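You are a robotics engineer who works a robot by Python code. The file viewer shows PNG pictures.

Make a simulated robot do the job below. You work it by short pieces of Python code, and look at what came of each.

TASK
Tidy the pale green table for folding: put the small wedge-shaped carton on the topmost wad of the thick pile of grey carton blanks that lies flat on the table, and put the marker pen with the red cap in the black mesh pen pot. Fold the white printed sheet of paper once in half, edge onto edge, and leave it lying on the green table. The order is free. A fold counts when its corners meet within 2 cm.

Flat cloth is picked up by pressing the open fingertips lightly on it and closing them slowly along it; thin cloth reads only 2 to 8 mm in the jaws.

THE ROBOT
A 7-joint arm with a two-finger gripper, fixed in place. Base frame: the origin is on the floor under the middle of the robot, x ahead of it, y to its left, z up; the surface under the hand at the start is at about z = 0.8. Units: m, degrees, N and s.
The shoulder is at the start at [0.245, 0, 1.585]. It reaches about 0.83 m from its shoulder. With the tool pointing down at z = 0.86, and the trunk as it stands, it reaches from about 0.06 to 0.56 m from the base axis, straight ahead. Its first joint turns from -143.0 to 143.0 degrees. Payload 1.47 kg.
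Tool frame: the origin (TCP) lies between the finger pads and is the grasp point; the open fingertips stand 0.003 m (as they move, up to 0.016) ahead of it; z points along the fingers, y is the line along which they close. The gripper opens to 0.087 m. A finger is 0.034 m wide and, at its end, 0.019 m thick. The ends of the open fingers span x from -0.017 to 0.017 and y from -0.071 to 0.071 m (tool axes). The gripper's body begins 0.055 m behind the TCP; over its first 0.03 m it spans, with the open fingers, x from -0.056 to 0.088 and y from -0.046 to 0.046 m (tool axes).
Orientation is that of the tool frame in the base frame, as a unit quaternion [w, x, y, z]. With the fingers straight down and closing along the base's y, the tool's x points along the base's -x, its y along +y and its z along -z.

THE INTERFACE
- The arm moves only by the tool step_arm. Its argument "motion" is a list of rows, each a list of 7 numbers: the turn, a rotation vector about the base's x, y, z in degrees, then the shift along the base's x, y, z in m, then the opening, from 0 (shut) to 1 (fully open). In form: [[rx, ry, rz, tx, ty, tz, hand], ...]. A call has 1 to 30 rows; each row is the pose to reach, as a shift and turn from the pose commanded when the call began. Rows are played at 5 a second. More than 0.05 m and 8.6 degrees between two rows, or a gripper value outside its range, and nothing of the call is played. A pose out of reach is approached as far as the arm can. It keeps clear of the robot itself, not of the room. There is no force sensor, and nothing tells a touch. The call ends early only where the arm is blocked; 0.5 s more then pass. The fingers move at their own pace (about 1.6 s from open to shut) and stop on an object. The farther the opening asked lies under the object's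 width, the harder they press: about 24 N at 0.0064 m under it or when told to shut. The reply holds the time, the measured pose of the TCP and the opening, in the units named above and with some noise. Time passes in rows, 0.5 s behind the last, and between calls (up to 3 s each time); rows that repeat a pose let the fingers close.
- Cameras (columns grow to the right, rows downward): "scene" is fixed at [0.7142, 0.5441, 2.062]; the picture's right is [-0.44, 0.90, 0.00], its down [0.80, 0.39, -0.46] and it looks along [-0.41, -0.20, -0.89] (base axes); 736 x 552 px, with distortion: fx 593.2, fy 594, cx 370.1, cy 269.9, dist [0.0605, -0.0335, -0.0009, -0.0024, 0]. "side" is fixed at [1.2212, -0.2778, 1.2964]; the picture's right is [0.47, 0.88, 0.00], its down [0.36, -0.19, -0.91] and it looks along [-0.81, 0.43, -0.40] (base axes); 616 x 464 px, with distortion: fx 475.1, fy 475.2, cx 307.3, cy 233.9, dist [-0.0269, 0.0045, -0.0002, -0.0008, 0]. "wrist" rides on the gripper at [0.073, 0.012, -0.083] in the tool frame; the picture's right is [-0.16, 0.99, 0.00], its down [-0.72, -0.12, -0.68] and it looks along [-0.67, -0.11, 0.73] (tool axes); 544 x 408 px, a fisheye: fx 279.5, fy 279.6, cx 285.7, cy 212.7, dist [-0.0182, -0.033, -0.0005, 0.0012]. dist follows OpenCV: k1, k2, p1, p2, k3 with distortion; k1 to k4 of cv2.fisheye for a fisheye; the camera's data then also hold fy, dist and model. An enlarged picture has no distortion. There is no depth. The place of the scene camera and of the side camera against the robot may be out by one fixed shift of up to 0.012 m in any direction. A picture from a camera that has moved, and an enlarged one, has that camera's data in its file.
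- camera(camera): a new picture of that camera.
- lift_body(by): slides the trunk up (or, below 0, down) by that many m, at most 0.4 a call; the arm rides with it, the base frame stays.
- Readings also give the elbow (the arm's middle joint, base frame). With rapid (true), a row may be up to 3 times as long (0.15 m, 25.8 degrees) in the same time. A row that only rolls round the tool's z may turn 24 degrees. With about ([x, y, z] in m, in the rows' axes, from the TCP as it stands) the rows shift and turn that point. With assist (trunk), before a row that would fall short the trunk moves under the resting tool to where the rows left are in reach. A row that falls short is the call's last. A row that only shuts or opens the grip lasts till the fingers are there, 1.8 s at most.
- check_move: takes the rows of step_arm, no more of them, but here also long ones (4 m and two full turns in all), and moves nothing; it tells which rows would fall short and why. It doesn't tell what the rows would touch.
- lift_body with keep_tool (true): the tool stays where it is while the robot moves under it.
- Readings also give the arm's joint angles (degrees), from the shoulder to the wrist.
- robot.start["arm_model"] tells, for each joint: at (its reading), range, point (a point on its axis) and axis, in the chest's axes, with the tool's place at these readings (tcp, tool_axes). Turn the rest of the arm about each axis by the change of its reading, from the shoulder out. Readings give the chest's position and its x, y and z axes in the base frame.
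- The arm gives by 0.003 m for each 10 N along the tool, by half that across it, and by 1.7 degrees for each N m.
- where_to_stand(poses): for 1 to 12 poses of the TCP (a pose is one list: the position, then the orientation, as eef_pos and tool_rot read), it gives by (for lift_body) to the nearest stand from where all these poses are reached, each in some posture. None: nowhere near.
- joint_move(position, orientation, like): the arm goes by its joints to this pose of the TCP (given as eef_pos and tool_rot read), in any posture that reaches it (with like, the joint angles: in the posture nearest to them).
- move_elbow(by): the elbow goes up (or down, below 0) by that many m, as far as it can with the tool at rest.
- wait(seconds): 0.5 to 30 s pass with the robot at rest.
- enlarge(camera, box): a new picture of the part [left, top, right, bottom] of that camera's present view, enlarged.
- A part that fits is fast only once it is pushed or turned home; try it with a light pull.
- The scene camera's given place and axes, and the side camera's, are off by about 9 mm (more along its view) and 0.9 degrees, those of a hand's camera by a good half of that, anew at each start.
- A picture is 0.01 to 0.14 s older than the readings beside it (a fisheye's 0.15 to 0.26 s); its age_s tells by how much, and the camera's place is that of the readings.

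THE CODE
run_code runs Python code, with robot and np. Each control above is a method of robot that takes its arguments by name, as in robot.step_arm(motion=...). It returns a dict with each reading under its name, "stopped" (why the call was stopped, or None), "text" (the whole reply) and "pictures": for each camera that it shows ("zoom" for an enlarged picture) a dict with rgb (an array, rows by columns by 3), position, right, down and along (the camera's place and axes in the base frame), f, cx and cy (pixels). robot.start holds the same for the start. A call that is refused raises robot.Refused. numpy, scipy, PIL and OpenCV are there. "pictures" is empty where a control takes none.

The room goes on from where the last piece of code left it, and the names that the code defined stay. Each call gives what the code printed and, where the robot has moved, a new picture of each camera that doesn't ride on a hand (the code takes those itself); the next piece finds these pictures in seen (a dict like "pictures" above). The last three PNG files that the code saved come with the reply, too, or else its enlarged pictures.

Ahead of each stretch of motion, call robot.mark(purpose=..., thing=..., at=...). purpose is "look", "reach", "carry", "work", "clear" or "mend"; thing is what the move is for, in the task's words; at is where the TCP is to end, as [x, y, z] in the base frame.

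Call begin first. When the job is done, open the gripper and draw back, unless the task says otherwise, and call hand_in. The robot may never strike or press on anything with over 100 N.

Request:
begin()

```text
The code runs in /workdir/runs/start0.
time_s: 0.0
eef_pos: [-0.0098, 0.3917, 1.2045]
tool_rot: [0.0, -0.001, 1.0, 0.0]
grip_width: 0.087
joint angles: [-95.6, 22.6, -20.6, 11.3, -16.1, -39.1, 127.1]
elbow: [0.0853, 0.2642, 1.3888]
trunk travel left (down, up): [-0.875, 0.365]
chest position: [0.0001, 0.001, 1.5001]
chest axes: [[1.0, 0.0004, 0.0], [-0.0004, 1.0, 0.0], [0.0, 0.0, 1.0]]
at 0 s; pictures: scene, side
```

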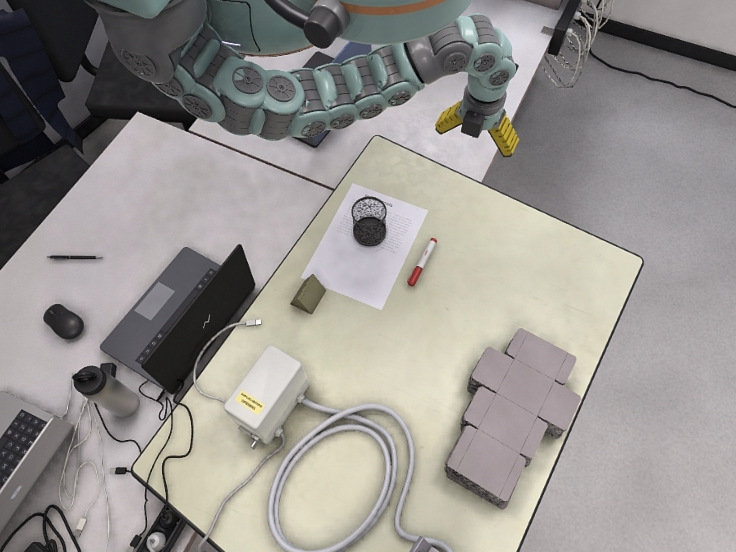

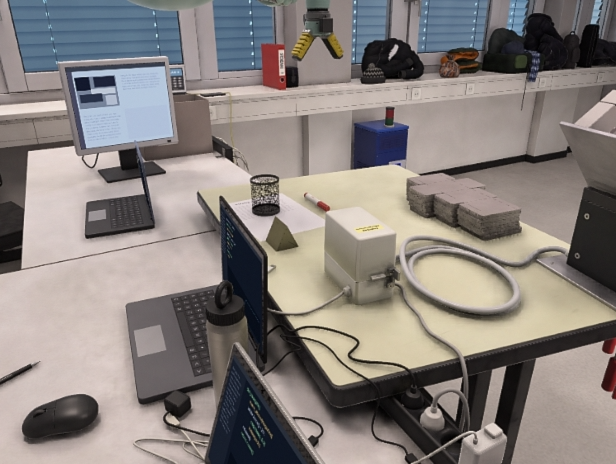

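```python
import json, cv2
from PIL import Image
print({k:v for k,v in robot.start.items() if k not in ('pictures',)})
for k,p in robot.start['pictures'].items():
    print(k,{a:b for a,b in p.items() if a!='rgb'})
z1=robot.enlarge(camera='scene',box=[270,165,460,325])
z2=robot.enlarge(camera='side',box=[200,150,360,270])
z3=robot.enlarge(camera='scene',box=[410,310,620,520])
for z in (z1,z2,z3):
    print({a:b for a,b in z['pictures']['zoom'].items() if a!='rgb'}, z['pictures']['zoom']['rgb'].shape)
```

```text
{'stopped': None, 'text': 'time_s: 0.0\neef_pos: [-0.0098, 0.3917, 1.2045]\ntool_rot: [0.0, -0.001, 1.0, 0.0]\ngrip_width: 0.087\njoint angles: [-95.6, 22.6, -20.6, 11.3, -16.1, -39.1, 127.1]\nelbow: [0.0853, 0.2642, 1.3888]\ntrunk travel left (down, up): [-0.875, 0.365]\nchest position: [0.0001, 0.001, 1.5001]\nchest axes: [[1.0, 0.0004, 0.0], [-0.0004, 1.0, 0.0], [0.0, 0.0, 1.0]]', 'time_s': 0.0, 'eef_pos': [-0.0098, 0.3917, 1.2045], 'tool_rot': [0.0, -0.001, 1.0, 0.0], 'grip_width': 0.087, 'joint angles': [-95.6, 22.6, -20.6, 11.3, -16.1, -39.1, 127.1], 'elbow': [0.0853, 0.2642, 1.3888], 'trunk travel left (down, up)': [-0.875, 0.365], 'chest position': [0.0001, 0.001, 1.5001], 'chest axes': [[1.0, 0.0004, 0.0], [-0.0004, 1.0, 0.0], [0.0, 0.0, 1.0]], 'arm_model': {'at': [-95.61, 22.65, -20.59, 11.27, -16.15, -39.06, 127.08], 'range': [[-141.0, 141.0], [-24.0, 37.0], [-36.0, 36.0], [-17.0, 37.0], [-164.0, 164.0], [-39.0, 39.0], [-172.0, 172.0]], 'point': [[0.245, 0.0, 0.085], [0.24, 0.0512, -0.0764], [0.2153, 0.1335, -0.1105], [0.0864, 0.2639, -0.1107], [0.0612, 0.2973, -0.0893], [-0.0102, 0.3917, -0.1134], [-0.0102, 0.3917, -0.1734]], 'axis': [[0.0, 0.0, -1.0], [2.9856, 0.2932, 0.0], [0.0734, -0.7473, -1.8537], [2.7579, 2.7233, -0.9887], [-0.5369, 0.7095, 0.4565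], [2.3925, 1.81, 0.0009], [0.0004, 0.0, -1.0]], 'slides': [False, False, False, False, False, False, False], 'tcp': [-0.0102, 0.3917, -0.2958], 'tool_axes': [[-1.0, -0.0006, -0.0004], [-0.0006, 1.0, 0.0], [0.0004, 0.0, -1.0]]}}
scene {'position': array([0.7142, 0.5441, 2.062 ]), 'right': array([-0.4352,  0.9003,  0.    ]), 'down': array([ 0.8017,  0.3875, -0.455 ]), 'along': array([-0.4097, -0.198 , -0.8905]), 'f': 593.2, 'cx': 370.1, 'cy': 269.9, 'fy': 594.0, 'dist': array([ 0.0605, -0.0335, -0.0009, -0.0024,  0.    ]), 'model': 'radial', 'age_s': 0.083}
wrist {'position': array([-0.0826,  0.4028,  1.2865]), 'right': array([ 1.564e-01,  9.877e-01, -8.000e-04]), 'down': array([ 0.7236, -0.114 ,  0.6808]), 'along': array([ 0.6723, -0.107 , -0.7325]), 'f': 279.5, 'cx': 285.7, 'cy': 212.7, 'fy': 279.6, 'dist': array([-0.0182, -0.033 , -0.0005,  0.0012]), 'model': 'fisheye', 'age_s': 0.167}
side {'position': array([ 1.2212, -0.2778,  1.2964]), 'right': array([0.4691, 0.8832, 0.    ]), 'down': array([ 0.3568, -0.1895, -0.9148]), 'along': array([-0.8079,  0.4291, -0.404 ]), 'f': 475.1, 'cx': 307.3, 'cy': 233.9, 'fy': 475.2, 'dist': array([-0.0269,  0.0045, -0.0002, -0.0008,  0.    ]), 'model': 'radial', 'age_s': 0.092}
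{'position': array([0.7142, 0.5441, 2.062 ]), 'right': array([-0.4352,  0.9003,  0.    ]), 'down': array([ 0.8017,  0.3875, -0.455 ]), 'along': array([-0.4097, -0.198 , -0.8905]), 'f': 2046.6, 'cx': 385.1, 'cy': 360.5, 'age_s': 0.083} (550, 736, 3)
{'position': array([ 1.2212, -0.2778,  1.2964]), 'right': array([0.4691, 0.8832, 0.    ]), 'down': array([ 0.3568, -0.1895, -0.9148]), 'along': array([-0.8079,  0.4291, -0.404 ]), 'f': 1826.3, 'cx': 412.9, 'cy': 322.8, 'age_s': 0.092} (462, 616, 3)
{'position': array([0.7142, 0.5441, 2.062 ]), 'right': array([-0.4352,  0.9003,  0.    ]), 'down': array([ 0.8017,  0.3875, -0.455 ]), 'along': array([-0.4097, -0.198 , -0.8905]), 'f': 1570.3, 'cx': -13.3, 'cy': -105.5, 'age_s': 0.083} (550, 736, 3)
at 0 s; pictures: 002_zoom.png, 003_zoom.png, 004_zoom.png
```

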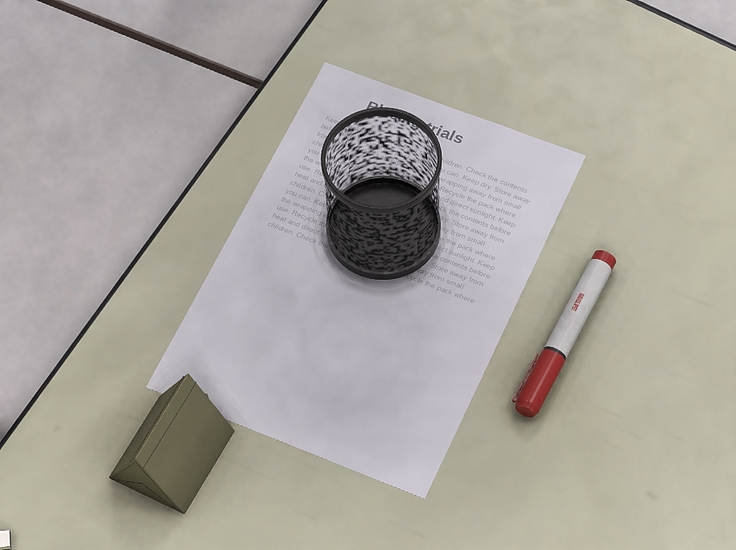

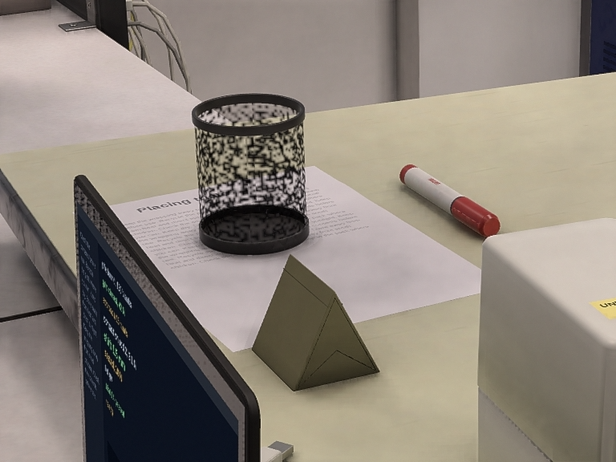

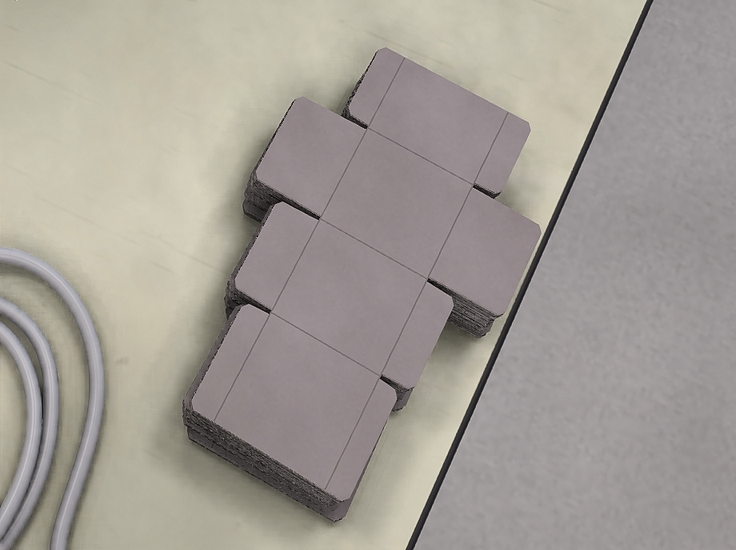

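```python
from scipy.spatial.transform import Rotation as Rot
np.set_printoptions(precision=4,suppress=True)
def ray(p,uv):
    uv=np.array(uv,float)
    fy=p.get('fy',p['f'])
    K=np.array([[p['f'],0,p['cx']],[0,fy,p['cy']],[0,0,1]])
    if p.get('model')=='fisheye':
        n=cv2.fisheye.undistortPoints(uv.reshape(1,1,2),K,np.array(p['dist']))[0,0]
    elif p.get('dist') is not None:
        n=cv2.undistortPoints(uv.reshape(1,1,2),K,np.array(p['dist']))[0,0]
    else:
        n=np.array([(uv[0]-p['cx'])/p['f'],(uv[1]-p['cy'])/fy])
    d=n[0]*np.array(p['right'])+n[1]*np.array(p['down'])+np.array(p['along'])
    return np.array(p['position']),d/np.linalg.norm(d)
def onz(p,uv,z):
    o,d=ray(p,uv); return o+d*(z-o[2])/d[2]
def tri(*obs):
    A=np.zeros((3,3));b=np.zeros(3);rs=[]
    for p,uv in obs:
        o,d=ray(p,uv);M=np.eye(3)-np.outer(d,d);A+=M;b+=M@o;rs.append((o,M))
    x=np.linalg.solve(A,b)
    return x,[round(float(np.linalg.norm(M@(x-o))),4) for o,M in rs]
def proj(p,X):
    X=np.atleast_2d(np.array(X,float))-np.array(p['position'])
    c=np.stack([X@np.array(p['right']),X@np.array(p['down']),X@np.array(p['along'])],1)
    fy=p.get('fy',p['f'])
    K=np.array([[p['f'],0,p['cx']],[0,fy,p['cy']],[0,0,1]])
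    if p.get('model')=='fisheye':
        return cv2.fisheye.projectPoints(c.reshape(-1,1,3),np.zeros(3),np.zeros(3),K,np.array(p['dist']))[0].reshape(-1,2)
    d=np.array(p['dist']) if p.get('dist') is not None else np.zeros(5)
    return cv2.projectPoints(c.reshape(-1,1,3),np.zeros(3),np.zeros(3),K,d)[0].reshape(-1,2)
S1=z1['pictures']['zoom'];D1=z2['pictures']['zoom'];S3=z3['pictures']['zoom']
pairs={'paper c(-x,+y)':((585,156),(313,166)),'paper(+x,-y)':((147,387),(232,351)),'wedge top back':((188,374),(290,255)),'wedge top front':((133,460),(337,294)),
'wedge front -y':((110,477),(295,389)),'wedge front +y':((184,514),(380,372)),'pot top':((381,158),(249,108)),'marker tail':((604,258),(408,174)),'marker cap':((526,407),(490,225))}
for k,(a,b) in pairs.items(): print(k,tri((S1,a),(D1,b)))
for uv in [(325,62),(585,156),(425,498),(147,387)]: print(onz(S1,uv,0.8))
w=robot.camera(camera='wrist'); W0=w['pictures']['wrist']
Image.fromarray(W0['rgb']).resize((1088,816),Image.LANCZOS).save('w0.png')
z4=robot.enlarge(camera='side',box=[390,150,540,262]);D3=z4['pictures']['zoom']
Image.fromarray(D3['rgb']).save('d3.png')
```

```text
paper c(-x,+y) (array([-0.0788,  0.3213,  0.8056]), [0.0019, 0.0019])
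paper(+x,-y) (array([0.2224, 0.1233, 0.8025]), [0.0028, 0.0028])
wedge top back (array([0.2264, 0.1637, 0.8633]), [0.0021, 0.0021])
wedge top front (array([0.2969, 0.1621, 0.8633]), [0.0012, 0.0012])
wedge front -y (array([0.2933, 0.1347, 0.8035]), [0.0019, 0.0019])
wedge front +y (array([0.2953, 0.1923, 0.8033]), [0.0017, 0.0017])
pot top (array([0.0436, 0.2157, 0.9036]), [0.0024, 0.0024])
marker tail (array([-0.0006,  0.3686,  0.815 ]), [0.0018, 0.0018])
marker cap (array([0.1304, 0.3673, 0.816 ]), [0.0011, 0.0011])
[-0.0727  0.1139  0.8   ]
[-0.0808  0.3219  0.8   ]
[0.215  0.3325 0.8   ]
[0.2233 0.1249 0.8   ]
at 0 s; pictures: w0.png, d3.png
```

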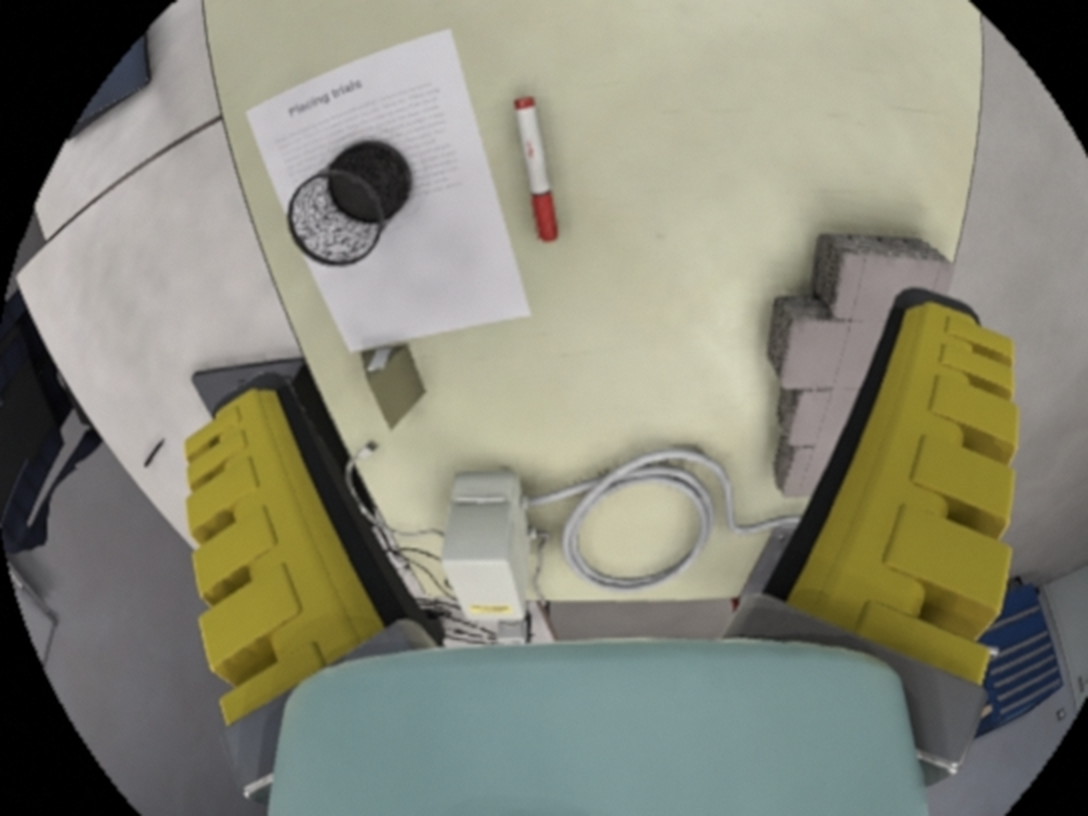

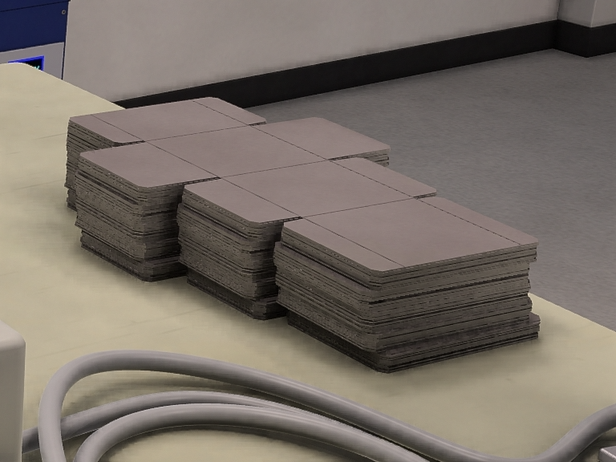

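```python
z=robot.enlarge(camera='scene',box=[280,30,560,240]);S4=z['pictures']['zoom']
z=robot.enlarge(camera='side',box=[20,100,300,310]);D4=z['pictures']['zoom']
z=robot.enlarge(camera='wrist',box=[90,0,330,230]);W1=z['pictures']['zoom']
print({a:b for a,b in W1.items() if a!='rgb'})
SC=robot.start['pictures']['scene'];SD=robot.start['pictures']['side']
for uv in [(376,134),(645,259),(130,472),(520,550)]: print(onz(SC,uv,0.8))
```

```text
{'position': array([-0.0826,  0.4028,  1.2865]), 'right': array([ 0.1564,  0.9877, -0.0008]), 'down': array([ 0.7236, -0.114 ,  0.6808]), 'along': array([ 0.6723, -0.107 , -0.7325]), 'f': 343.4, 'cx': 472.2, 'cy': 515.2, 'age_s': 0.167}
[-0.2431  0.0993  0.8   ]
[-0.1786  0.8429  0.8   ]
[0.7534 0.0282 0.8   ]
[0.5483 0.7821 0.8   ]
at 0 s; pictures: 007_zoom.png, 008_zoom.png, 009_zoom.png
```

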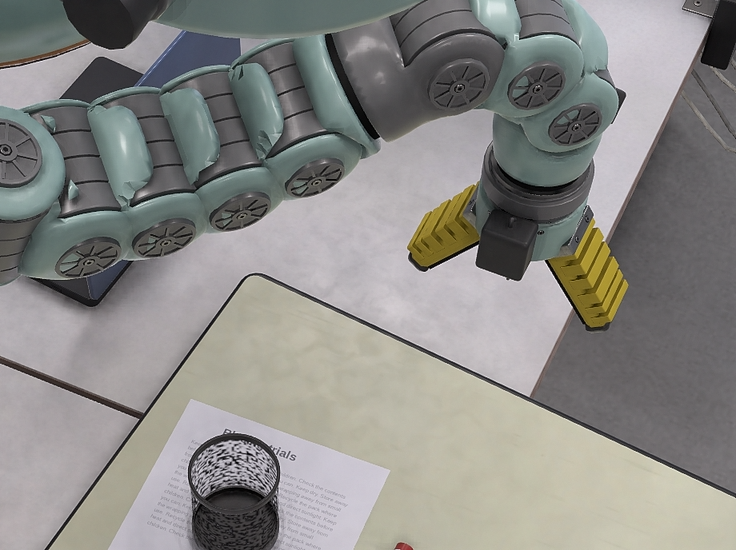

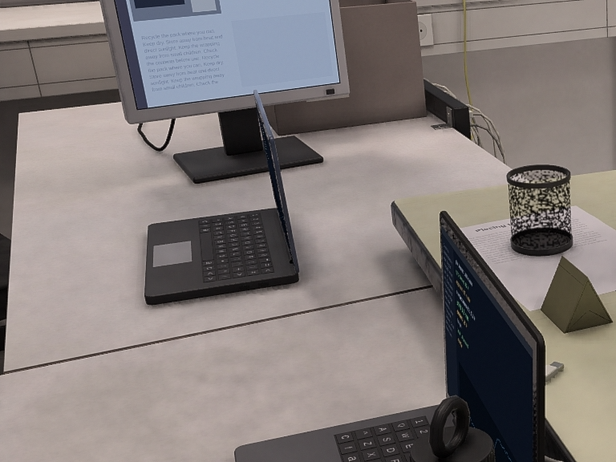

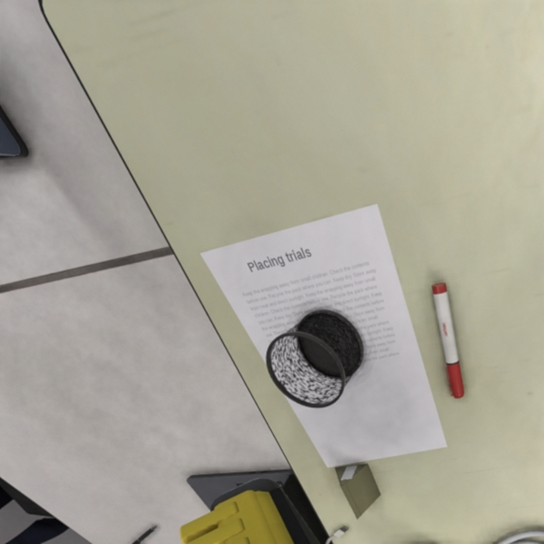

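```python
print('laptop2 corner',tri((S4,(95,306)),(D4,(298,280))))
print('laptop2 lid top',tri((S4,(240,38)),(D4,(257,91))))
print('table corner',tri((S4,(250,274)),(D4,(392,203))))
print('mouse',tri((SC,(64,321)),(SD,(60,412))))
print('pen tip',tri((SC,(103,258)),(SD,(38,362))))
print('laptop1 lid top',tri((SC,(241,245)),(SD,(221,196))))
print('table corner +x -y',tri((SC,(130,472)),(SD,(336,392))))
print('table corner -x +y',tri((SC,(644,260)),(SD,(398,166))))
# table edges
for uv in [(232,289),(146,416),(60,530),(275,280),(530,397),(735,491)]: print(uv,onz(S4,uv,0.802))
for uv in [(650,0),(408,549)]: print(uv,onz(S3,uv,0.802))
# pile
for a,b in [((215,420),(402,266)),((325,489),(521,245)),((270,312),(303,217)),((380,375),(417,198)),((320,219),(219,177)),((428,279),(329,160)),((368,127),(142,141)),((473,186),(251,125))]: print('pile',tri((S3,a),(D3,b)))
print('paper by wrist')
for uv in [(201,253),(377,204),(446,447),(328,467)]: print(onz(W1,uv,0.802))
for a,b in [((201,253),(325,62)),((377,204),(585,156)),((446,447),(425,498)),((328,467),(147,387))]: print(tri((W1,a),(S1,b)))
AM=robot.start['arm_model']
def fk(q):
    T=np.eye(4); pts=[]
    for i in range(7):
        a=np.array(AM['axis'][i]);p=np.array(AM['point'][i])
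        pts.append((T@np.r_[p,1])[:3])
        R=Rot.from_rotvec(a*np.radians(q[i]-AM['at'][i])).as_matrix()
        M=np.eye(4);M[:3,:3]=R;M[:3,3]=p-R@p
        T=T@M
    return (T@np.r_[AM['tcp'],1])[:3],T[:3,:3]@np.array(AM['tool_axes']).T,pts
print(fk([0]*7))
```

```text
laptop2 corner (array([-0.1855, -0.0615,  0.7239]), [0.0026, 0.0026])
laptop2 lid top (array([-0.4343, -0.025 ,  0.925 ]), [0.0268, 0.0268])
table corner (array([-0.2419,  0.0959,  0.7966]), [0.0019, 0.0019])
mouse (array([ 0.5386, -0.3523,  0.7336]), [0.0066, 0.0066])
pen tip (array([ 0.3573, -0.3865,  0.716 ]), [0.0054, 0.0054])
laptop1 lid top (array([0.2674, 0.019 , 0.9514]), [0.0037, 0.0037])
table corner +x -y (array([0.7522, 0.0226, 0.7903]), [0.0022, 0.0022])
table corner -x +y (array([-0.1655,  0.843 ,  0.8069]), [0.0051, 0.0051])
(232, 289) [-0.2109  0.0915  0.802 ]
(146, 416) [-0.0345  0.0842  0.802 ]
(60, 530) [0.1146 0.0708 0.802 ]
(275, 280) [-0.2404  0.1259  0.802 ]
(530, 397) [-0.2178  0.412   0.802 ]
(735, 491) [-0.201   0.6253  0.802 ]
(650, 0) [-0.0241  0.8291  0.802 ]
(408, 549) [0.4899 0.7833 0.802 ]
pile (array([0.4808, 0.6152, 0.8741]), [0.0003, 0.0003])
pile (array([0.4914, 0.7037, 0.8755]), [0.0005, 0.0005])
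pile (array([0.3916, 0.6233, 0.8752]), [0.0001, 0.0001])
pile (array([0.4005, 0.7131, 0.8762]), [0.0013, 0.0013])
pile (array([0.3079, 0.6317, 0.8751]), [0.001, 0.001])
pile (array([0.317 , 0.7216, 0.8762]), [0.0001, 0.0001])
pile (array([0.2214, 0.6399, 0.8746]), [0.0013, 0.0013])
pile (array([0.2333, 0.7297, 0.877 ]), [0.0, 0.0])
paper by wrist
[-0.084   0.0931  0.802 ]
[-0.0922  0.3031  0.802 ]
[0.2059 0.3136 0.802 ]
[0.213  0.1068 0.802 ]
(array([-0.08  ,  0.1037,  0.8   ]), [0.0107, 0.0107])
(array([-0.0921,  0.3094,  0.7847]), [0.0096, 0.0096])
(array([0.211 , 0.3215, 0.792 ]), [0.0096, 0.0096])
(array([0.2174, 0.1134, 0.7949]), [0.0097, 0.0097])
(array([ 0.2741,  0.0164, -0.6665]), array([[-1.    , -0.0001, -0.0002],
       [-0.0001,  1.    , -0.0001],
       [ 0.0002, -0.0001, -1.    ]]), [array([0.245, 0.   , 0.085]), array([ 0.2964, -0.    , -0.0764]), array([ 0.2965,  0.0165, -0.1674]), array([ 0.3498,  0.0165, -0.3428]), array([ 0.3497,  0.0165, -0.3898]), array([ 0.2742,  0.0164, -0.4841]), array([ 0.2742,  0.0164, -0.5441])])
at 0 s; pictures: none, as the robot has not moved
```

```python
z=robot.enlarge(camera='side',box=[270,0,366,72]);D5=z['pictures']['zoom']
z=robot.enlarge(camera='scene',box=[420,75,540,165]);S5=z['pictures']['zoom']
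z=robot.enlarge(camera='scene',box=[265,258,355,326]);S6=z['pictures']['zoom']
tcp=np.array(robot.start['eef_pos'])
for p in (D5,S5): print(proj(p,[tcp,tcp+[0,0.0435,-0.003],tcp+[0,-0.0435,-0.003],tcp+[0,0,0.055]]))
```

```text
[[270.6132 390.3803]
 [356.3236 394.3411]
 [182.3855 401.0152]
 [271.1532 255.05  ]]
[[289.8669 355.6259]
 [425.0857 412.4419]
 [153.8716 312.8047]
 [317.8995 228.5324]]
at 0 s; pictures: 010_zoom.png, 011_zoom.png, 012_zoom.png
```

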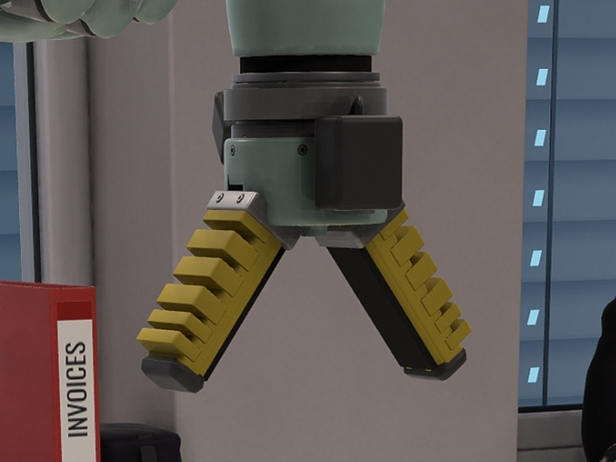

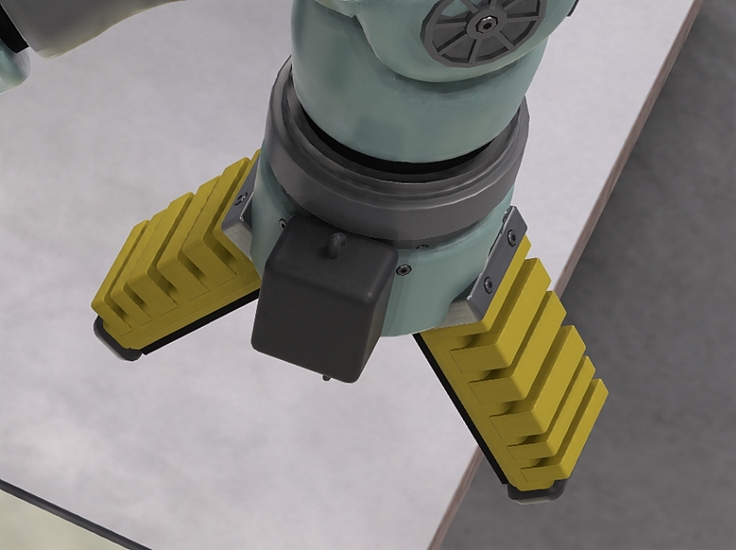

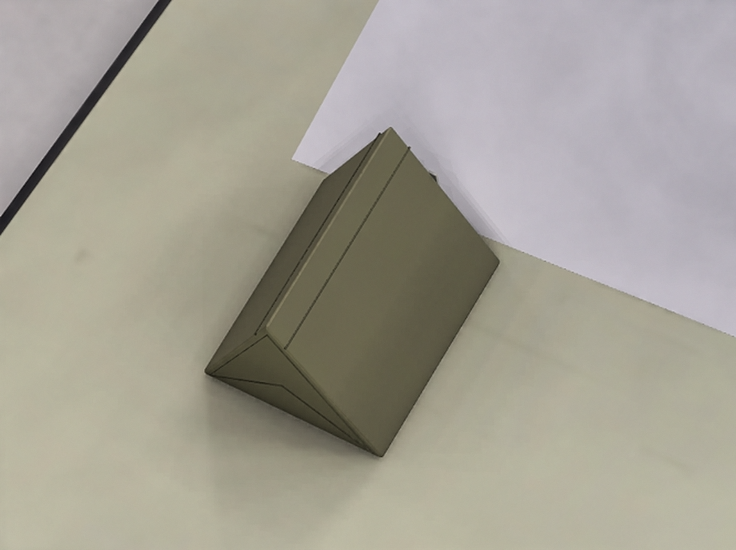

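```python
def Rm(zdir,xhint):
    z=np.array(zdir,float);z/=np.linalg.norm(z);x=np.array(xhint,float);x=x-z*(x@z);x/=np.linalg.norm(x)
    return np.stack([x,np.cross(z,x),z],1)
def quat(R):
    q=Rot.from_matrix(R).as_quat();return [float(q[3]),float(q[0]),float(q[1]),float(q[2])]
def q2R(q): return Rot.from_quat([q[1],q[2],q[3],q[0]]).as_matrix()
def pose(p,R): return [float(v) for v in p]+quat(R)
Rd=Rm([0,0,-1],[-1,0,0])
def wts(*ps):
    r=robot.where_to_stand(poses=[pose(*p) for p in ps]);return r
r=wts(([0.25,0.145,0.83],Rd));print(r)
for y in (0.45,0.5,0.55,0.6,0.65):
    out=[]
    for t in (0,15,30,45,60,75):
        R=Rm([0,np.sin(np.radians(t)),-np.cos(np.radians(t))],[0,1,0.0001])
        out.append(wts(([0.27,y,0.90],R)).get('by'))
    print(y,out)
```

```text
{'stopped': None, 'text': 'by: -0.1', 'by': -0.1, 'pictures': {}}
0.45 [-0.3, -0.2, -0.2, -0.2, -0.2, -0.2]
0.5 [-0.4, -0.3, -0.3, -0.2, -0.2, -0.3]
0.55 [None, -0.4, -0.3, -0.3, -0.3, -0.3]
0.6 [None, None, -0.4, -0.4, -0.4, -0.4]
0.65 [None, None, None, -0.5, -0.5, -0.5]
at 0 s; pictures: scene, side
```

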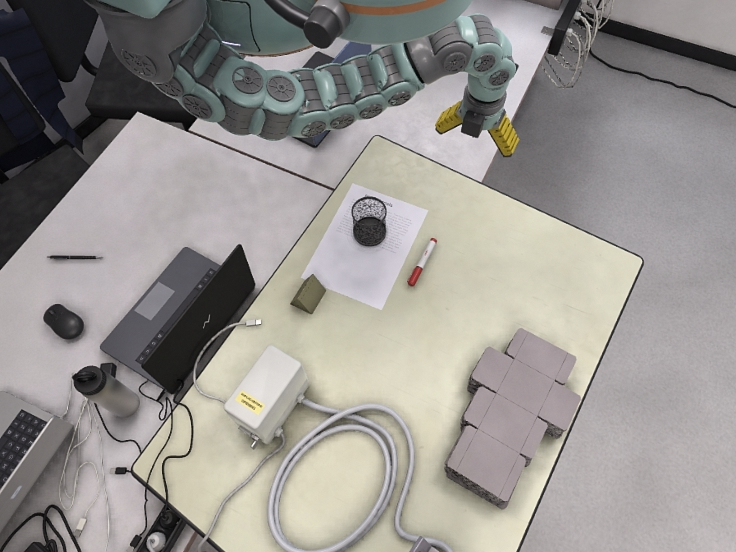

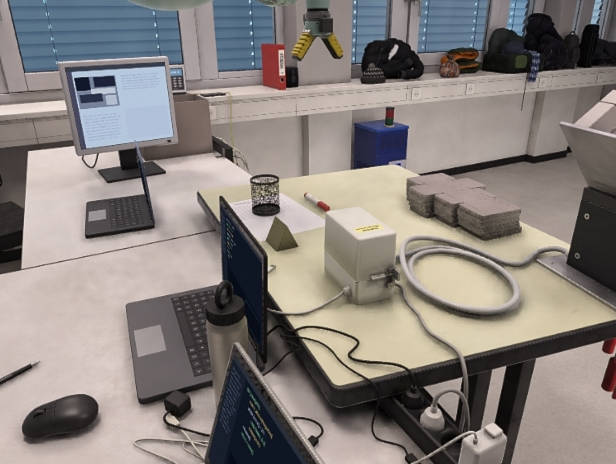

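```python
P0=np.array(robot.start['eef_pos']);R0=q2R(robot.start['tool_rot'])
def row(p,R,g,Pb,Rb):
    return [float(v) for v in np.r_[np.degrees(Rot.from_matrix(R@Rb.T).as_rotvec()),np.array(p)-Pb,g]]
def Rt(az,t,cam=1):
    a=np.radians(az);t=np.radians(t);h=np.array([np.cos(a),np.sin(a),0])
    z=h*np.sin(t)+np.array([0,0,-np.cos(t)]);x=h*np.cos(t)+np.array([0,0,np.sin(t)])
    return Rm(z,x*cam)
r=robot.check_move(motion=[row([0.26,0.59,1.25],Rt(90,45),1,P0,R0)]);print(r)
r=robot.check_move(motion=[row([0.26,0.59,1.1],Rt(90,45),1,P0,R0)]);print(r)
for t in (30,40,50,60,70):
    print(t,[(z,wts(([0.26,0.59,z],Rt(90,t))).get('by')) for z in (1.18,1.2,1.22,1.24,1.26,1.28,1.30)])
z=robot.enlarge(camera='scene',box=[80,0,420,180]);S7=z['pictures']['zoom']
z=robot.enlarge(camera='side',box=[80,0,340,100]);D7=z['pictures']['zoom']
```

```text
{'stopped': None, 'text': 'would fall short: row 1 (row 1: joint 7 at its end (1 is at the shoulder); short by 0.009 m and 3.0 degrees; another posture of the arm reaches the last pose; with assist the robot looks for a place from which the rows are in reach)', 'would fall short': 'row 1 (row 1: joint 7 at its end (1 is at the shoulder); short by 0.009 m and 3.0 degrees; another posture of the arm reaches the last pose; with assist the robot looks for a place from which the rows are in reach)', 'pictures': {}}
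{'stopped': None, 'text': 'every row is in reach', 'every row is in reach': '', 'pictures': {}}
30 [(1.18, -0.1), (1.2, -0.1), (1.22, -0.1), (1.24, -0.1), (1.26, -0.1), (1.28, 0.0), (1.3, 0.0)]
40 [(1.18, -0.1), (1.2, -0.1), (1.22, -0.1), (1.24, 0.0), (1.26, 0.0), (1.28, 0.0), (1.3, 0.0)]
50 [(1.18, -0.1), (1.2, -0.1), (1.22, 0.0), (1.24, 0.0), (1.26, 0.0), (1.28, 0.0), (1.3, 0.0)]
60 [(1.18, -0.1), (1.2, 0.0), (1.22, 0.0), (1.24, 0.0), (1.26, 0.0), (1.28, 0.0), (1.3, 0.0)]
70 [(1.18, -0.1), (1.2, -0.1), (1.22, 0.0), (1.24, 0.0), (1.26, 0.0), (1.28, 0.0), (1.3, 0.0)]
at 0 s; pictures: scene, side, 082_zoom.png, 083_zoom.png
```

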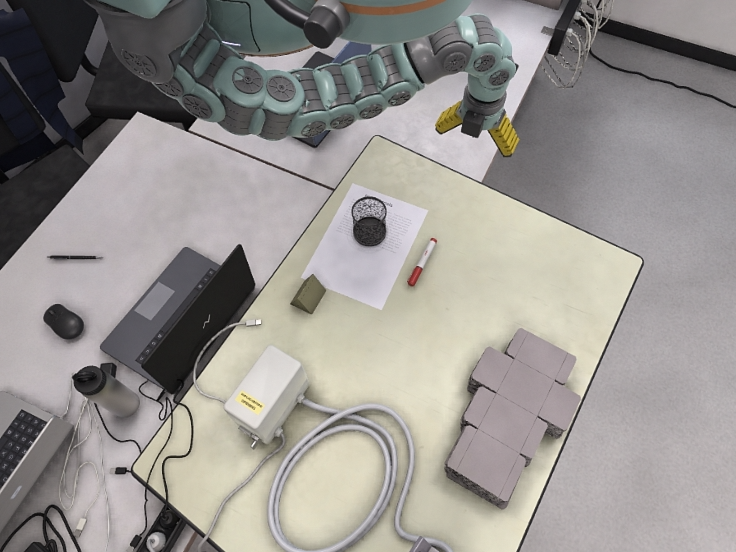

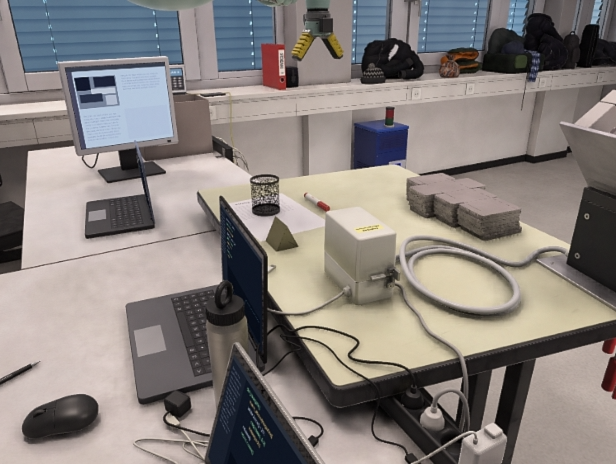

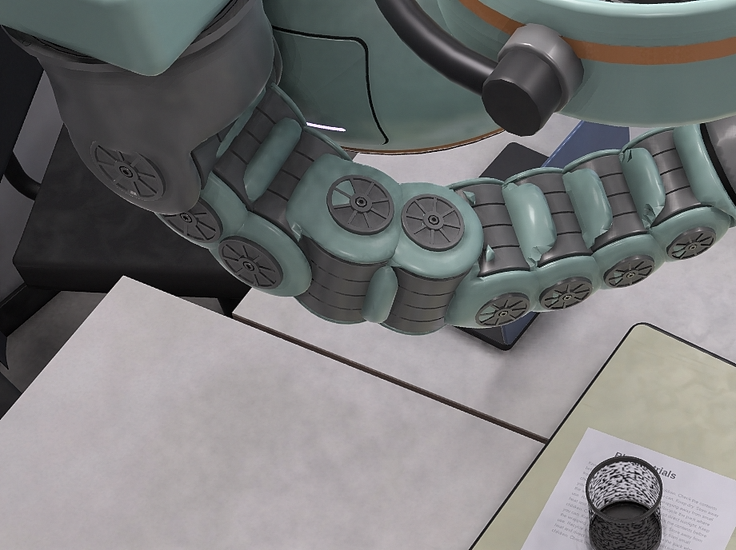

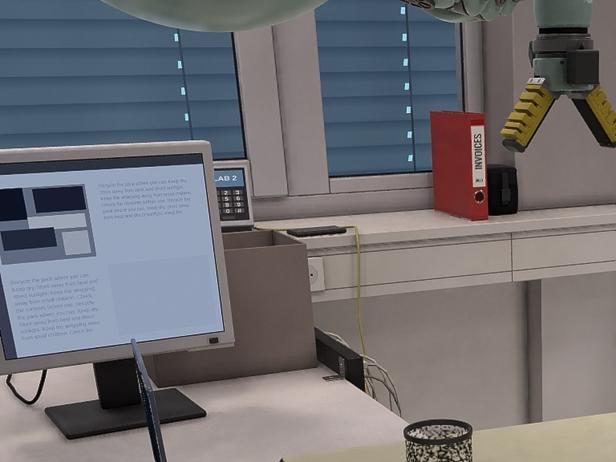

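```python
o,d=ray(D7,(235,28));s=-(o[:2]@d[:2])/(d[:2]@d[:2]);print('dome bottom',o+s*d)
def ok(rows):
    r=robot.check_move(motion=rows);return 'every row is in reach' in r['text'],r['text']
def minz(x,y,R,lo=0.8,hi=1.2):
    def f(z):
        a,t=ok([row([x,y,z],R,1,P0,R0)]);return a or 'another posture of the arm reaches' in t
    if not f(hi): return None
    for i in range(6):
        m=(lo+hi)/2
        if f(m):hi=m
        else: lo=m
    return round(hi,3)
for y in (0.58,0.61,0.65):
    print(y,[(t,minz(0.26,y,Rt(90,t))) for t in (0,10,20,30,45,60)])
```

```text
dome bottom [0.0072 0.0285 1.3315]
0.58 [(0, None), (10, None), (20, None), (30, 1.1), (45, 1.05), (60, 1.05)]
0.61 [(0, None), (10, None), (20, None), (30, None), (45, 1.106), (60, 1.088)]
0.65 [(0, None), (10, None), (20, None), (30, None), (45, None), (60, 1.162)]
at 0 s; pictures: scene, side
```

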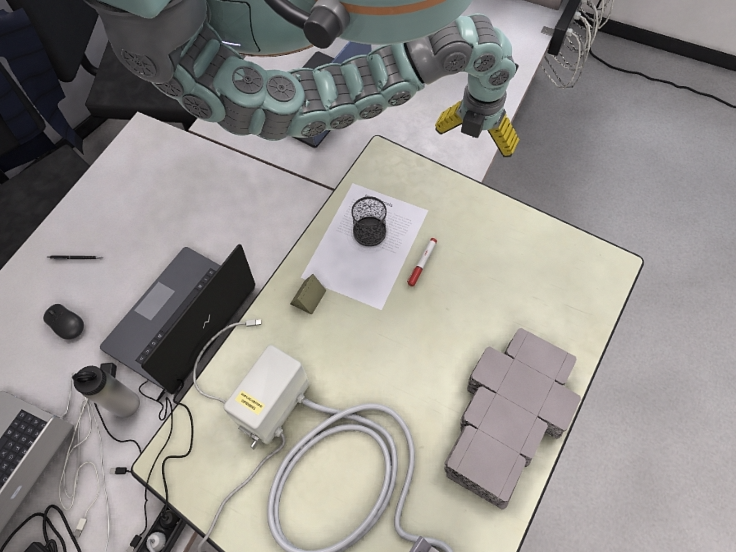

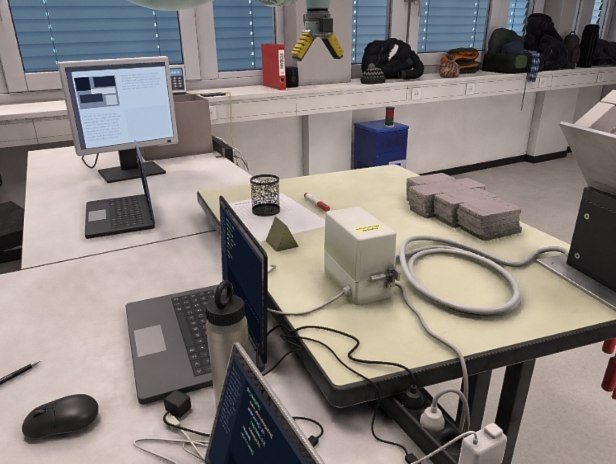

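```python
from scipy.optimize import least_squares
Lk=0.047
def Rx(a):c,s=np.cos(a),np.sin(a);return np.array([[1,0,0],[0,c,-s],[0,s,c]])
def Ry(a):c,s=np.cos(a),np.sin(a);return np.array([[c,0,s],[0,1,0],[-s,0,c]])
def Rz(a):c,s=np.cos(a),np.sin(a);return np.array([[c,-s,0],[s,c,0],[0,0,1]])
def FK(q,zc=1.5,sg=(-1,1,-1,-1)):
    q=np.radians(q);p=np.array([0.245,0,zc]);R=Rz(-q[0]);pts=[p]
    dn=np.array([0,0,-1.])
    for M,n in ((Ry(sg[0]*q[1]),3),(Rx(sg[1]*q[2]),2),(Ry(sg[2]*q[3]),4)):
        for i in range(n):
            R=R@M;p=p+R@dn*Lk;pts.append(p)
    R=R@Rz(-q[4]);p=p+R@dn*Lk;pts.append(p)
    for i in range(3):
        R=R@Ry(sg[3]*q[5]);p=p+R@dn*(Lk if i<2 else 0.06);pts.append(p)
    R=R@Rz(-q[6]);p=p+R@dn*0.1224;pts.append(p)
    return p,R@np.diag([-1,1,-1.]),np.array(pts)
import itertools
for sg in itertools.product((1,-1),repeat=4):
    p,R,pts=FK(AM['at'],1.5,sg)
    if np.linalg.norm(p-P0)<0.03: print(sg,p,R,pts[8]);SG=sg
```

```text
(-1, -1, -1, -1) [-0.0097  0.3911  1.2036] [[-1.     -0.0006  0.0002]
 [-0.0006  1.      0.0002]
 [-0.0002  0.0002 -1.    ]] [0.0863 0.2641 1.3893]
at 0 s; pictures: none, as the robot has not moved
```

```python
RNG=np.array(AM['range'])
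def F(q,zc): return FK(q,zc,SG)
def IK(p,R,q0,zc,wc=0.02):
    p=np.array(p,float);mid=RNG.mean(1);hw=(RNG[:,1]-RNG[:,0])/2;q0=np.clip(q0,RNG[:,0]+1e-3,RNG[:,1]-1e-3)
    def f(q):
        a,b,_=F(q,zc)
        return np.r_[(a-p)*100,Rot.from_matrix(b@R.T).as_rotvec()*20,wc*((q-mid)/hw)**3,0.02*(q-q0)/hw]
    s=least_squares(f,q0,bounds=(RNG[:,0],RNG[:,1]));a,b,pts=F(s.x,zc)
    return s.x,np.linalg.norm(a-p),np.degrees(np.linalg.norm(Rot.from_matrix(b@R.T).as_rotvec())),pts
def allIK(p,R,zc,n=12):
    rs=np.random.RandomState(0);out=[]
    for i in range(n):
        q,e,ea,pts=IK(p,R,rs.uniform(RNG[:,0],RNG[:,1])*0.8,zc,wc=0.1)
        if e<0.002 and ea<1 and not any(np.abs(q-o[0]).max()<15 for o in out): out.append((q,pts))
    return out
np.set_printoptions(precision=3,suppress=True,linewidth=160)
for name,p,R in [('pot',[0.035,0.24,0.89],Rd),('wedge a',[0.252,0.145,0.845],Rt(0,35)),('wedge d',[0.252,0.145,0.85],Rt(90,35)),('pile',[0.26,0.59,0.92],Rt(90,35)),('pinch',[-0.07,0.2,0.815],Rt(90,0)),('foldend',[0.2,0.2,0.815],Rm([-0.6,0,-0.8],[0,1,0]))]:
    print(name)
    for q,pts in allIK(p,R,1.25): print('   ',q.round(0),'elbow',pts[8],'lowest',pts[:11][:,2].min().round(3))
```

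```text
pot
    [-117.    7.  -35.   28.  -79.  -39.   94.] elbow [0.047 0.081 1.076] lowest 1.056
wedge a
    [-137.   -3.  -31.   35.   80.   35.   83.] elbow [ 0.112 -0.016  1.01 ] lowest 1.01
    [-137.   -3.  -30.   35. -100.  -35.  -97.] elbow [ 0.113 -0.016  1.009] lowest 1.009
wedge d
pile
    [-112.   22.   16.    7. -162.   20.   -8.] elbow [0.242 0.309 1.099] lowest 1.099
    [-60.  23. -19.   5. 163.  19.   7.] elbow [0.274 0.309 1.109] lowest 1.109
    [ 76. -21. -12.  -9.  13.  22.  -5.] elbow [0.249 0.308 1.089] lowest 1.088
    [ -56.   27.  -21.   -1.  -14.  -15. -167.] elbow [0.284 0.317 1.138] lowest 1.12
    [-120.   28.   21.   -2.   16.  -14.  160.] elbow [0.227 0.321 1.145] lowest 1.122
    [  65.  -22.  -18.   -5. -161.  -20.  170.] elbow [0.238 0.31  1.105] lowest 1.105
    [ 121.  -24.   20.   -4.  163.  -18. -172.] elbow [0.277 0.31  1.114] lowest 1.113
pinch
    [ -9.  -7. -34. -16.  61.  33.  74.] elbow [0.085 0.155 1.043] lowest 1.042
    [-114.    7.  -30.   18.  125.   34.   41.] elbow [0.035 0.077 1.034] lowest 1.033
    [ 73.  -7.  34. -16. -61.  33.  41.] elbow [0.036 0.079 1.042] lowest 1.042
    [-116.    8.  -28.   18.  -52.  -35. -139.] elbow [0.036 0.077 1.031] lowest 1.029
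foldend
    [-73.  -3.  26.  30. -91.  31.  13.] elbow [0.371 0.044 0.985] lowest 0.985
at 0 s; pictures: none, as the robot has not moved
```

```python
from scipy.spatial.transform import Slerp
from scipy.interpolate import PchipInterpolator
class St: pass
st=St();st.p=P0.copy();st.R=R0.copy();st.g=1.0;st.q=np.array(AM['at']);st.zc=1.5;st.last=robot.start
def mkpath(wps,p0=None,Rs=None,g0=None,v=0.04,w=7.0,nmin=3):
    """smooth rows through waypoints (p,R,g); eased at both ends"""
    p0=st.p if p0 is None else np.array(p0);Rs=st.R if Rs is None else Rs;g0=st.g if g0 is None else g0
    ps=[p0]+[np.array(a[0],float) for a in wps];RR=[Rs]+[a[1] for a in wps];gs=[g0]+[a[2] for a in wps]
    s=[0]
    for i in range(1,len(ps)):
        ang=np.degrees(np.linalg.norm(Rot.from_matrix(RR[i]@RR[i-1].T).as_rotvec()))
        s.append(s[-1]+max(np.linalg.norm(ps[i]-ps[i-1])/v,ang/w,abs(gs[i]-gs[i-1])/0.15,0.3))
    s=np.array(s);fp=PchipInterpolator(s,np.array(ps));sl=Slerp(s,Rot.from_matrix(np.array(RR)))
    n=max(nmin,int(np.ceil(s[-1]+2)))
    while True:
        u=np.linspace(0,1,2001);ramp=min(0.5,2.0/n);vel=np.clip(np.minimum(u,1-u)/ramp,0,1);c=np.cumsum(vel);c=(c-c[0])/(c[-1]-c[0])
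        ss=np.clip(np.interp(np.arange(1,n+1)/n,u,c)*s[-1],0,s[-1])
        P=fp(ss);Q=sl(ss).as_matrix();G=np.interp(ss,s,gs)
        PP=np.vstack([p0,P]);QQ=np.concatenate([Rs[None],Q])
        dm=np.linalg.norm(np.diff(PP,axis=0),axis=1).max();da=max(np.degrees(np.linalg.norm(Rot.from_matrix(QQ[i+1]@QQ[i].T).as_rotvec())) for i in range(n))
        if dm<min(0.049,v*1.25) and da<8.4: break
        n+=1
    return [(P[i],Q[i],float(np.clip(G[i],0,1))) for i in range(n)]
def rows(path,dz=0): return [row(np.array(p)+[0,0,dz],R,g,st.p,st.R) for p,R,g in path]
def chk(path,dz=0):
    if len(path)>30:
        idx=np.unique(np.round(np.linspace(0,len(path)-1,30)).astype(int));path=[path[i] for i in idx]
    return robot.check_move(motion=rows(path,dz))['text']
def upd(r,show=True):
    st.last=r;st.q=np.array(r['joint angles']);st.zc=r['chest position'][2];st.m=np.array(r['eef_pos']);st.mR=q2R(r['tool_rot'])
    if show: print('t',r['time_s'],'pos',np.round(st.m,4).tolist(),'err mm',((st.m-st.p)*1000).round(1),'deg',np.degrees(Rot.from_matrix(st.mR@st.R.T).as_rotvec()).round(1),'grip',r['grip_width'],'q',st.q.round(0),'zc',st.zc,'elbow',r['elbow'],'stopped',r['stopped'])
def play(path,**kw):
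    for i in range(0,len(path),30):
        seg=path[i:i+30];r=robot.step_arm(motion=rows(seg),**kw)
        st.p=np.array(seg[-1][0],float);st.R=seg[-1][1];st.g=seg[-1][2];upd(r)
        if r['stopped'] or 'short' in r['text']:
            print(r['text']);return r
    return r
def go(wps,v=0.04,w=7.0,hold=0):
    path=mkpath(wps,v=v,w=w);path+= [path[-1]]*hold;t=chk(path)
    if 'every row' not in t: print('NOT MOVED',t);return None
    return play(path)
def grip(g,n=1): return play([(st.p,st.R,g)]*n)
def lift(by,**kw):
    r=robot.lift_body(by=by,**kw)
    if not kw.get('keep_tool'): st.p=st.p+[0,0,by]
    upd(r);return r
def follow(wps,zc,q=None):
    q=st.q if q is None else q
    for p,R,g in wps:
        q,e,ea,pts=IK(p,R,q,zc);print(np.array(p),'q',q.round(0),'err',round(e,4),round(ea,1),'elbow',pts[8],'J6',pts[11])
    return q
Rmy=Rm([0,0,-1],[0,-1,0])
for dz in (0.10,0.14):
  for Rp,pp,Rw in ((Rd,[0.035,0.236],Rt(0,35,-1)),(Rmy,[0.072,0.198],Rt(0,35)),(Rmy,[0.072,0.198],Rt(0,35,-1))):
    off=np.array(pp)-[0.035,0.198]
    w=[([*pp,0.96],Rp,1),([*pp,0.89],Rp,1),([*pp,0.94],Rp,1),([*(off+[0.21,0.41]),0.93],Rp,1),([*(off+[0.21,0.41]),0.89],Rp,1),([*(off+[0.21,0.41]),0.95],Rp,1),([0.2,0.2,0.94],Rw,1),([0.22,0.145,0.89],Rw,1),([0.252,0.145,0.845],Rw,1),([0.252,0.16,0.95],Rw,1)]
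    print(dz,chk(w,dz))
```

```text
0.1 would fall short: row 5 (row 5: the arm can't take that pose from this posture; short by 0.028 m and 0.0 degrees; another posture of the arm reaches the last pose; with assist the robot looks for a place from which the rows are in reach)
0.1 every row is in reach
0.1 every row is in reach
0.14 would fall short: row 1 (row 1: the arm would meet the robot's body; short by 0.082 m and 0.0 degrees; another posture of the arm reaches the last pose; with assist the robot looks for a place from which the rows are in reach)
0.14 would fall short: row 1, 2, 3, 4 (row 1: the arm would meet the robot's body; short by 0.144 m and 55.0 degrees; another posture of the arm reaches the last pose; with assist the robot looks for a place from which the rows are in reach)
0.14 would fall short: row 1, 2, 3, 4 (row 1: the arm would meet the robot's body; short by 0.144 m and 55.0 degrees; another posture of the arm reaches the last pose; with assist the robot looks for a place from which the rows are in reach)
at 0 s; pictures: scene, side
```

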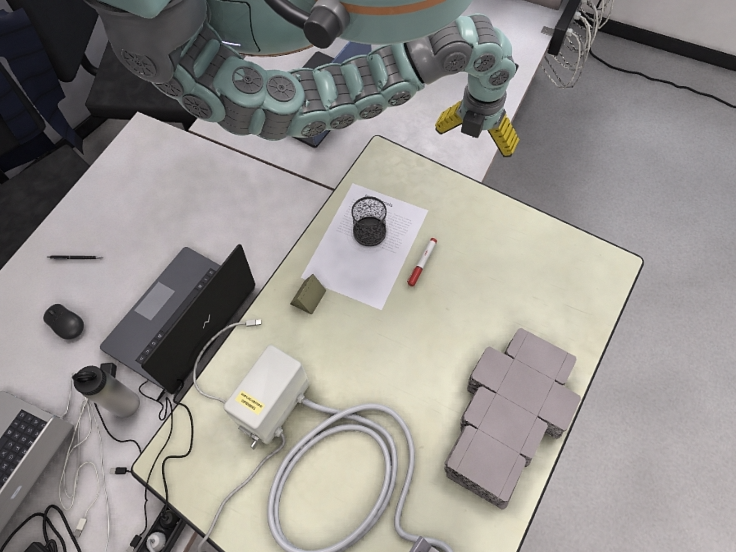

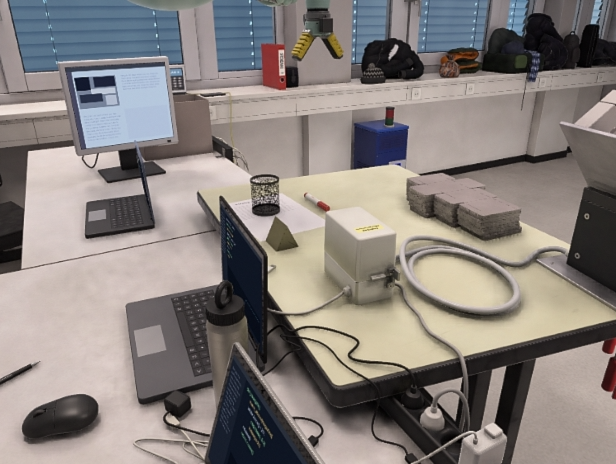

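```python
pp=np.array([0.072,0.198]);off=pp-[0.035,0.198];Rp=Rmy
for cam in (1,-1):
    Rw=Rt(0,38,cam)
    w=[([*pp,0.95],Rp,1),([*pp,0.89],Rp,1),([*(off+[0.21,0.40]),0.93],Rp,1),([*(off+[0.21,0.40]),0.89],Rp,1),([0.2,0.2,0.94],Rw,1),([0.252,0.145,0.845],Rw,1),([0.252,0.2,0.95],Rw,1),([0.26,0.40,1.04],Rt(45,38,cam),1),([0.26,0.595,1.10],Rt(90,38,cam),1),([0.26,0.595,1.07],Rt(90,38,cam),1)]
    print(cam,chk(w,0.10))
    follow([(np.array(p)+[0,0,0.1],R,g) for p,R,g in w],1.5)
```

```text
1 would fall short: row 8, 9, 10 (row 8: joint 3, 7 at its end (1 is at the shoulder); short by 0.016 m and 23.0 degrees; another posture of the arm reaches the last pose; with assist the robot looks for a place from which the rows are in reach)
[0.072 0.198 1.05 ] q [-122.    0.  -28.   30.  -61.  -36.    6.] err 0.0 0.0 elbow [0.088 0.037 1.258] J6 [0.075 0.171 1.271]
[0.072 0.198 0.99 ] q [-109.   -1.  -26.   25.  -52.  -31.   10.] err 0.0 0.0 elbow [0.099 0.041 1.23 ] J6 [0.076 0.174 1.213]
[0.247 0.4   1.03 ] q [-62.  12. -20.  14. -32. -32.  -6.] err 0.0 0.0 elbow [0.231 0.24  1.264] J6 [0.244 0.375 1.252]
[0.247 0.4   0.99 ] q [-62.  13. -17.   9. -26. -27.  -1.] err 0.0 0.0 elbow [0.246 0.247 1.255] J6 [0.247 0.378 1.214]
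[0.2  0.2  1.04] q [-109.   -1.  -28.   24.  -92.  -33.  -78.] err 0.0 0.0 elbow [0.088 0.042 1.236] J6 [0.068 0.175 1.218]
[0.252 0.145 0.945] q [-92.  -6. -22.  21. -86. -26. -70.] err 0.0 0.0 elbow [0.122 0.006 1.194] J6 [0.119 0.126 1.126]
[0.252 0.2   1.05 ] q [-107.   -2.  -28.   27.  -93.  -31.  -91.] err 0.0 0.0 elbow [0.104 0.04  1.235] J6 [0.115 0.176 1.225]
[0.26 0.4  1.14] q [ -92.    5.  -23.   26.  -72.  -28. -149.] err 0.0 0.0 elbow [0.129 0.157 1.264] J6 [0.16  0.284 1.305]
[0.26  0.595 1.2  ] q [ -54.   23.  -23.    5.  -20.  -19. -172.] err 0.0 0.0 elbow [0.277 0.305 1.371] J6 [0.262 0.443 1.369]
[0.26  0.595 1.17 ] q [ -55.   25.  -22.    0.  -18.  -15. -167.] err 0.0 0.0 elbow [0.283 0.311 1.375] J6 [0.263 0.446 1.342]
-1 every row is in reach
[0.072 0.198 1.05 ] q [-122.    0.  -28.   30.  -61.  -36.    6.] err 0.0 0.0 elbow [0.088 0.037 1.258] J6 [0.075 0.171 1.271]
[0.072 0.198 0.99 ] q [-109.   -1.  -26.   25.  -52.  -31.   10.] err 0.0 0.0 elbow [0.099 0.041 1.23 ] J6 [0.076 0.174 1.213]
[0.247 0.4   1.03 ] q [-62.  12. -20.  14. -32. -32.  -6.] err 0.0 0.0 elbow [0.231 0.24  1.264] J6 [0.244 0.375 1.252]
[0.247 0.4   0.99 ] q [-62.  13. -17.   9. -26. -27.  -1.] err 0.0 0.0 elbow [0.246 0.247 1.255] J6 [0.247 0.378 1.214]
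[0.2  0.2  1.04] q [-110.   -1.  -27.   24.  -92.  -33.  102.] err 0.0 0.0 elbow [0.088 0.042 1.236] J6 [0.068 0.175 1.218]
[0.252 0.145 0.945] q [-92.  -6. -23.  21. -86. -25. 110.] err 0.0 0.0 elbow [0.122 0.006 1.194] J6 [0.119 0.126 1.126]
[0.252 0.2   1.05 ] q [-107.   -2.  -28.   27.  -93.  -31.   89.] err 0.0 0.0 elbow [0.104 0.04  1.235] J6 [0.115 0.176 1.225]
[0.26 0.4  1.14] q [-92.   5. -24.  26. -73. -28.  31.] err 0.0 0.0 elbow [0.128 0.156 1.266] J6 [0.16  0.284 1.305]
[0.26  0.595 1.2  ] q [-69.  21. -14.  11. -14. -23.   0.] err 0.0 0.0 elbow [0.261 0.305 1.346] J6 [0.26  0.442 1.367]
[0.26  0.595 1.17 ] q [-69.  20. -13.   9. -13. -20.   1.] err 0.0 0.0 elbow [0.263 0.304 1.335] J6 [0.26  0.443 1.339]
at 0 s; pictures: scene, side
```

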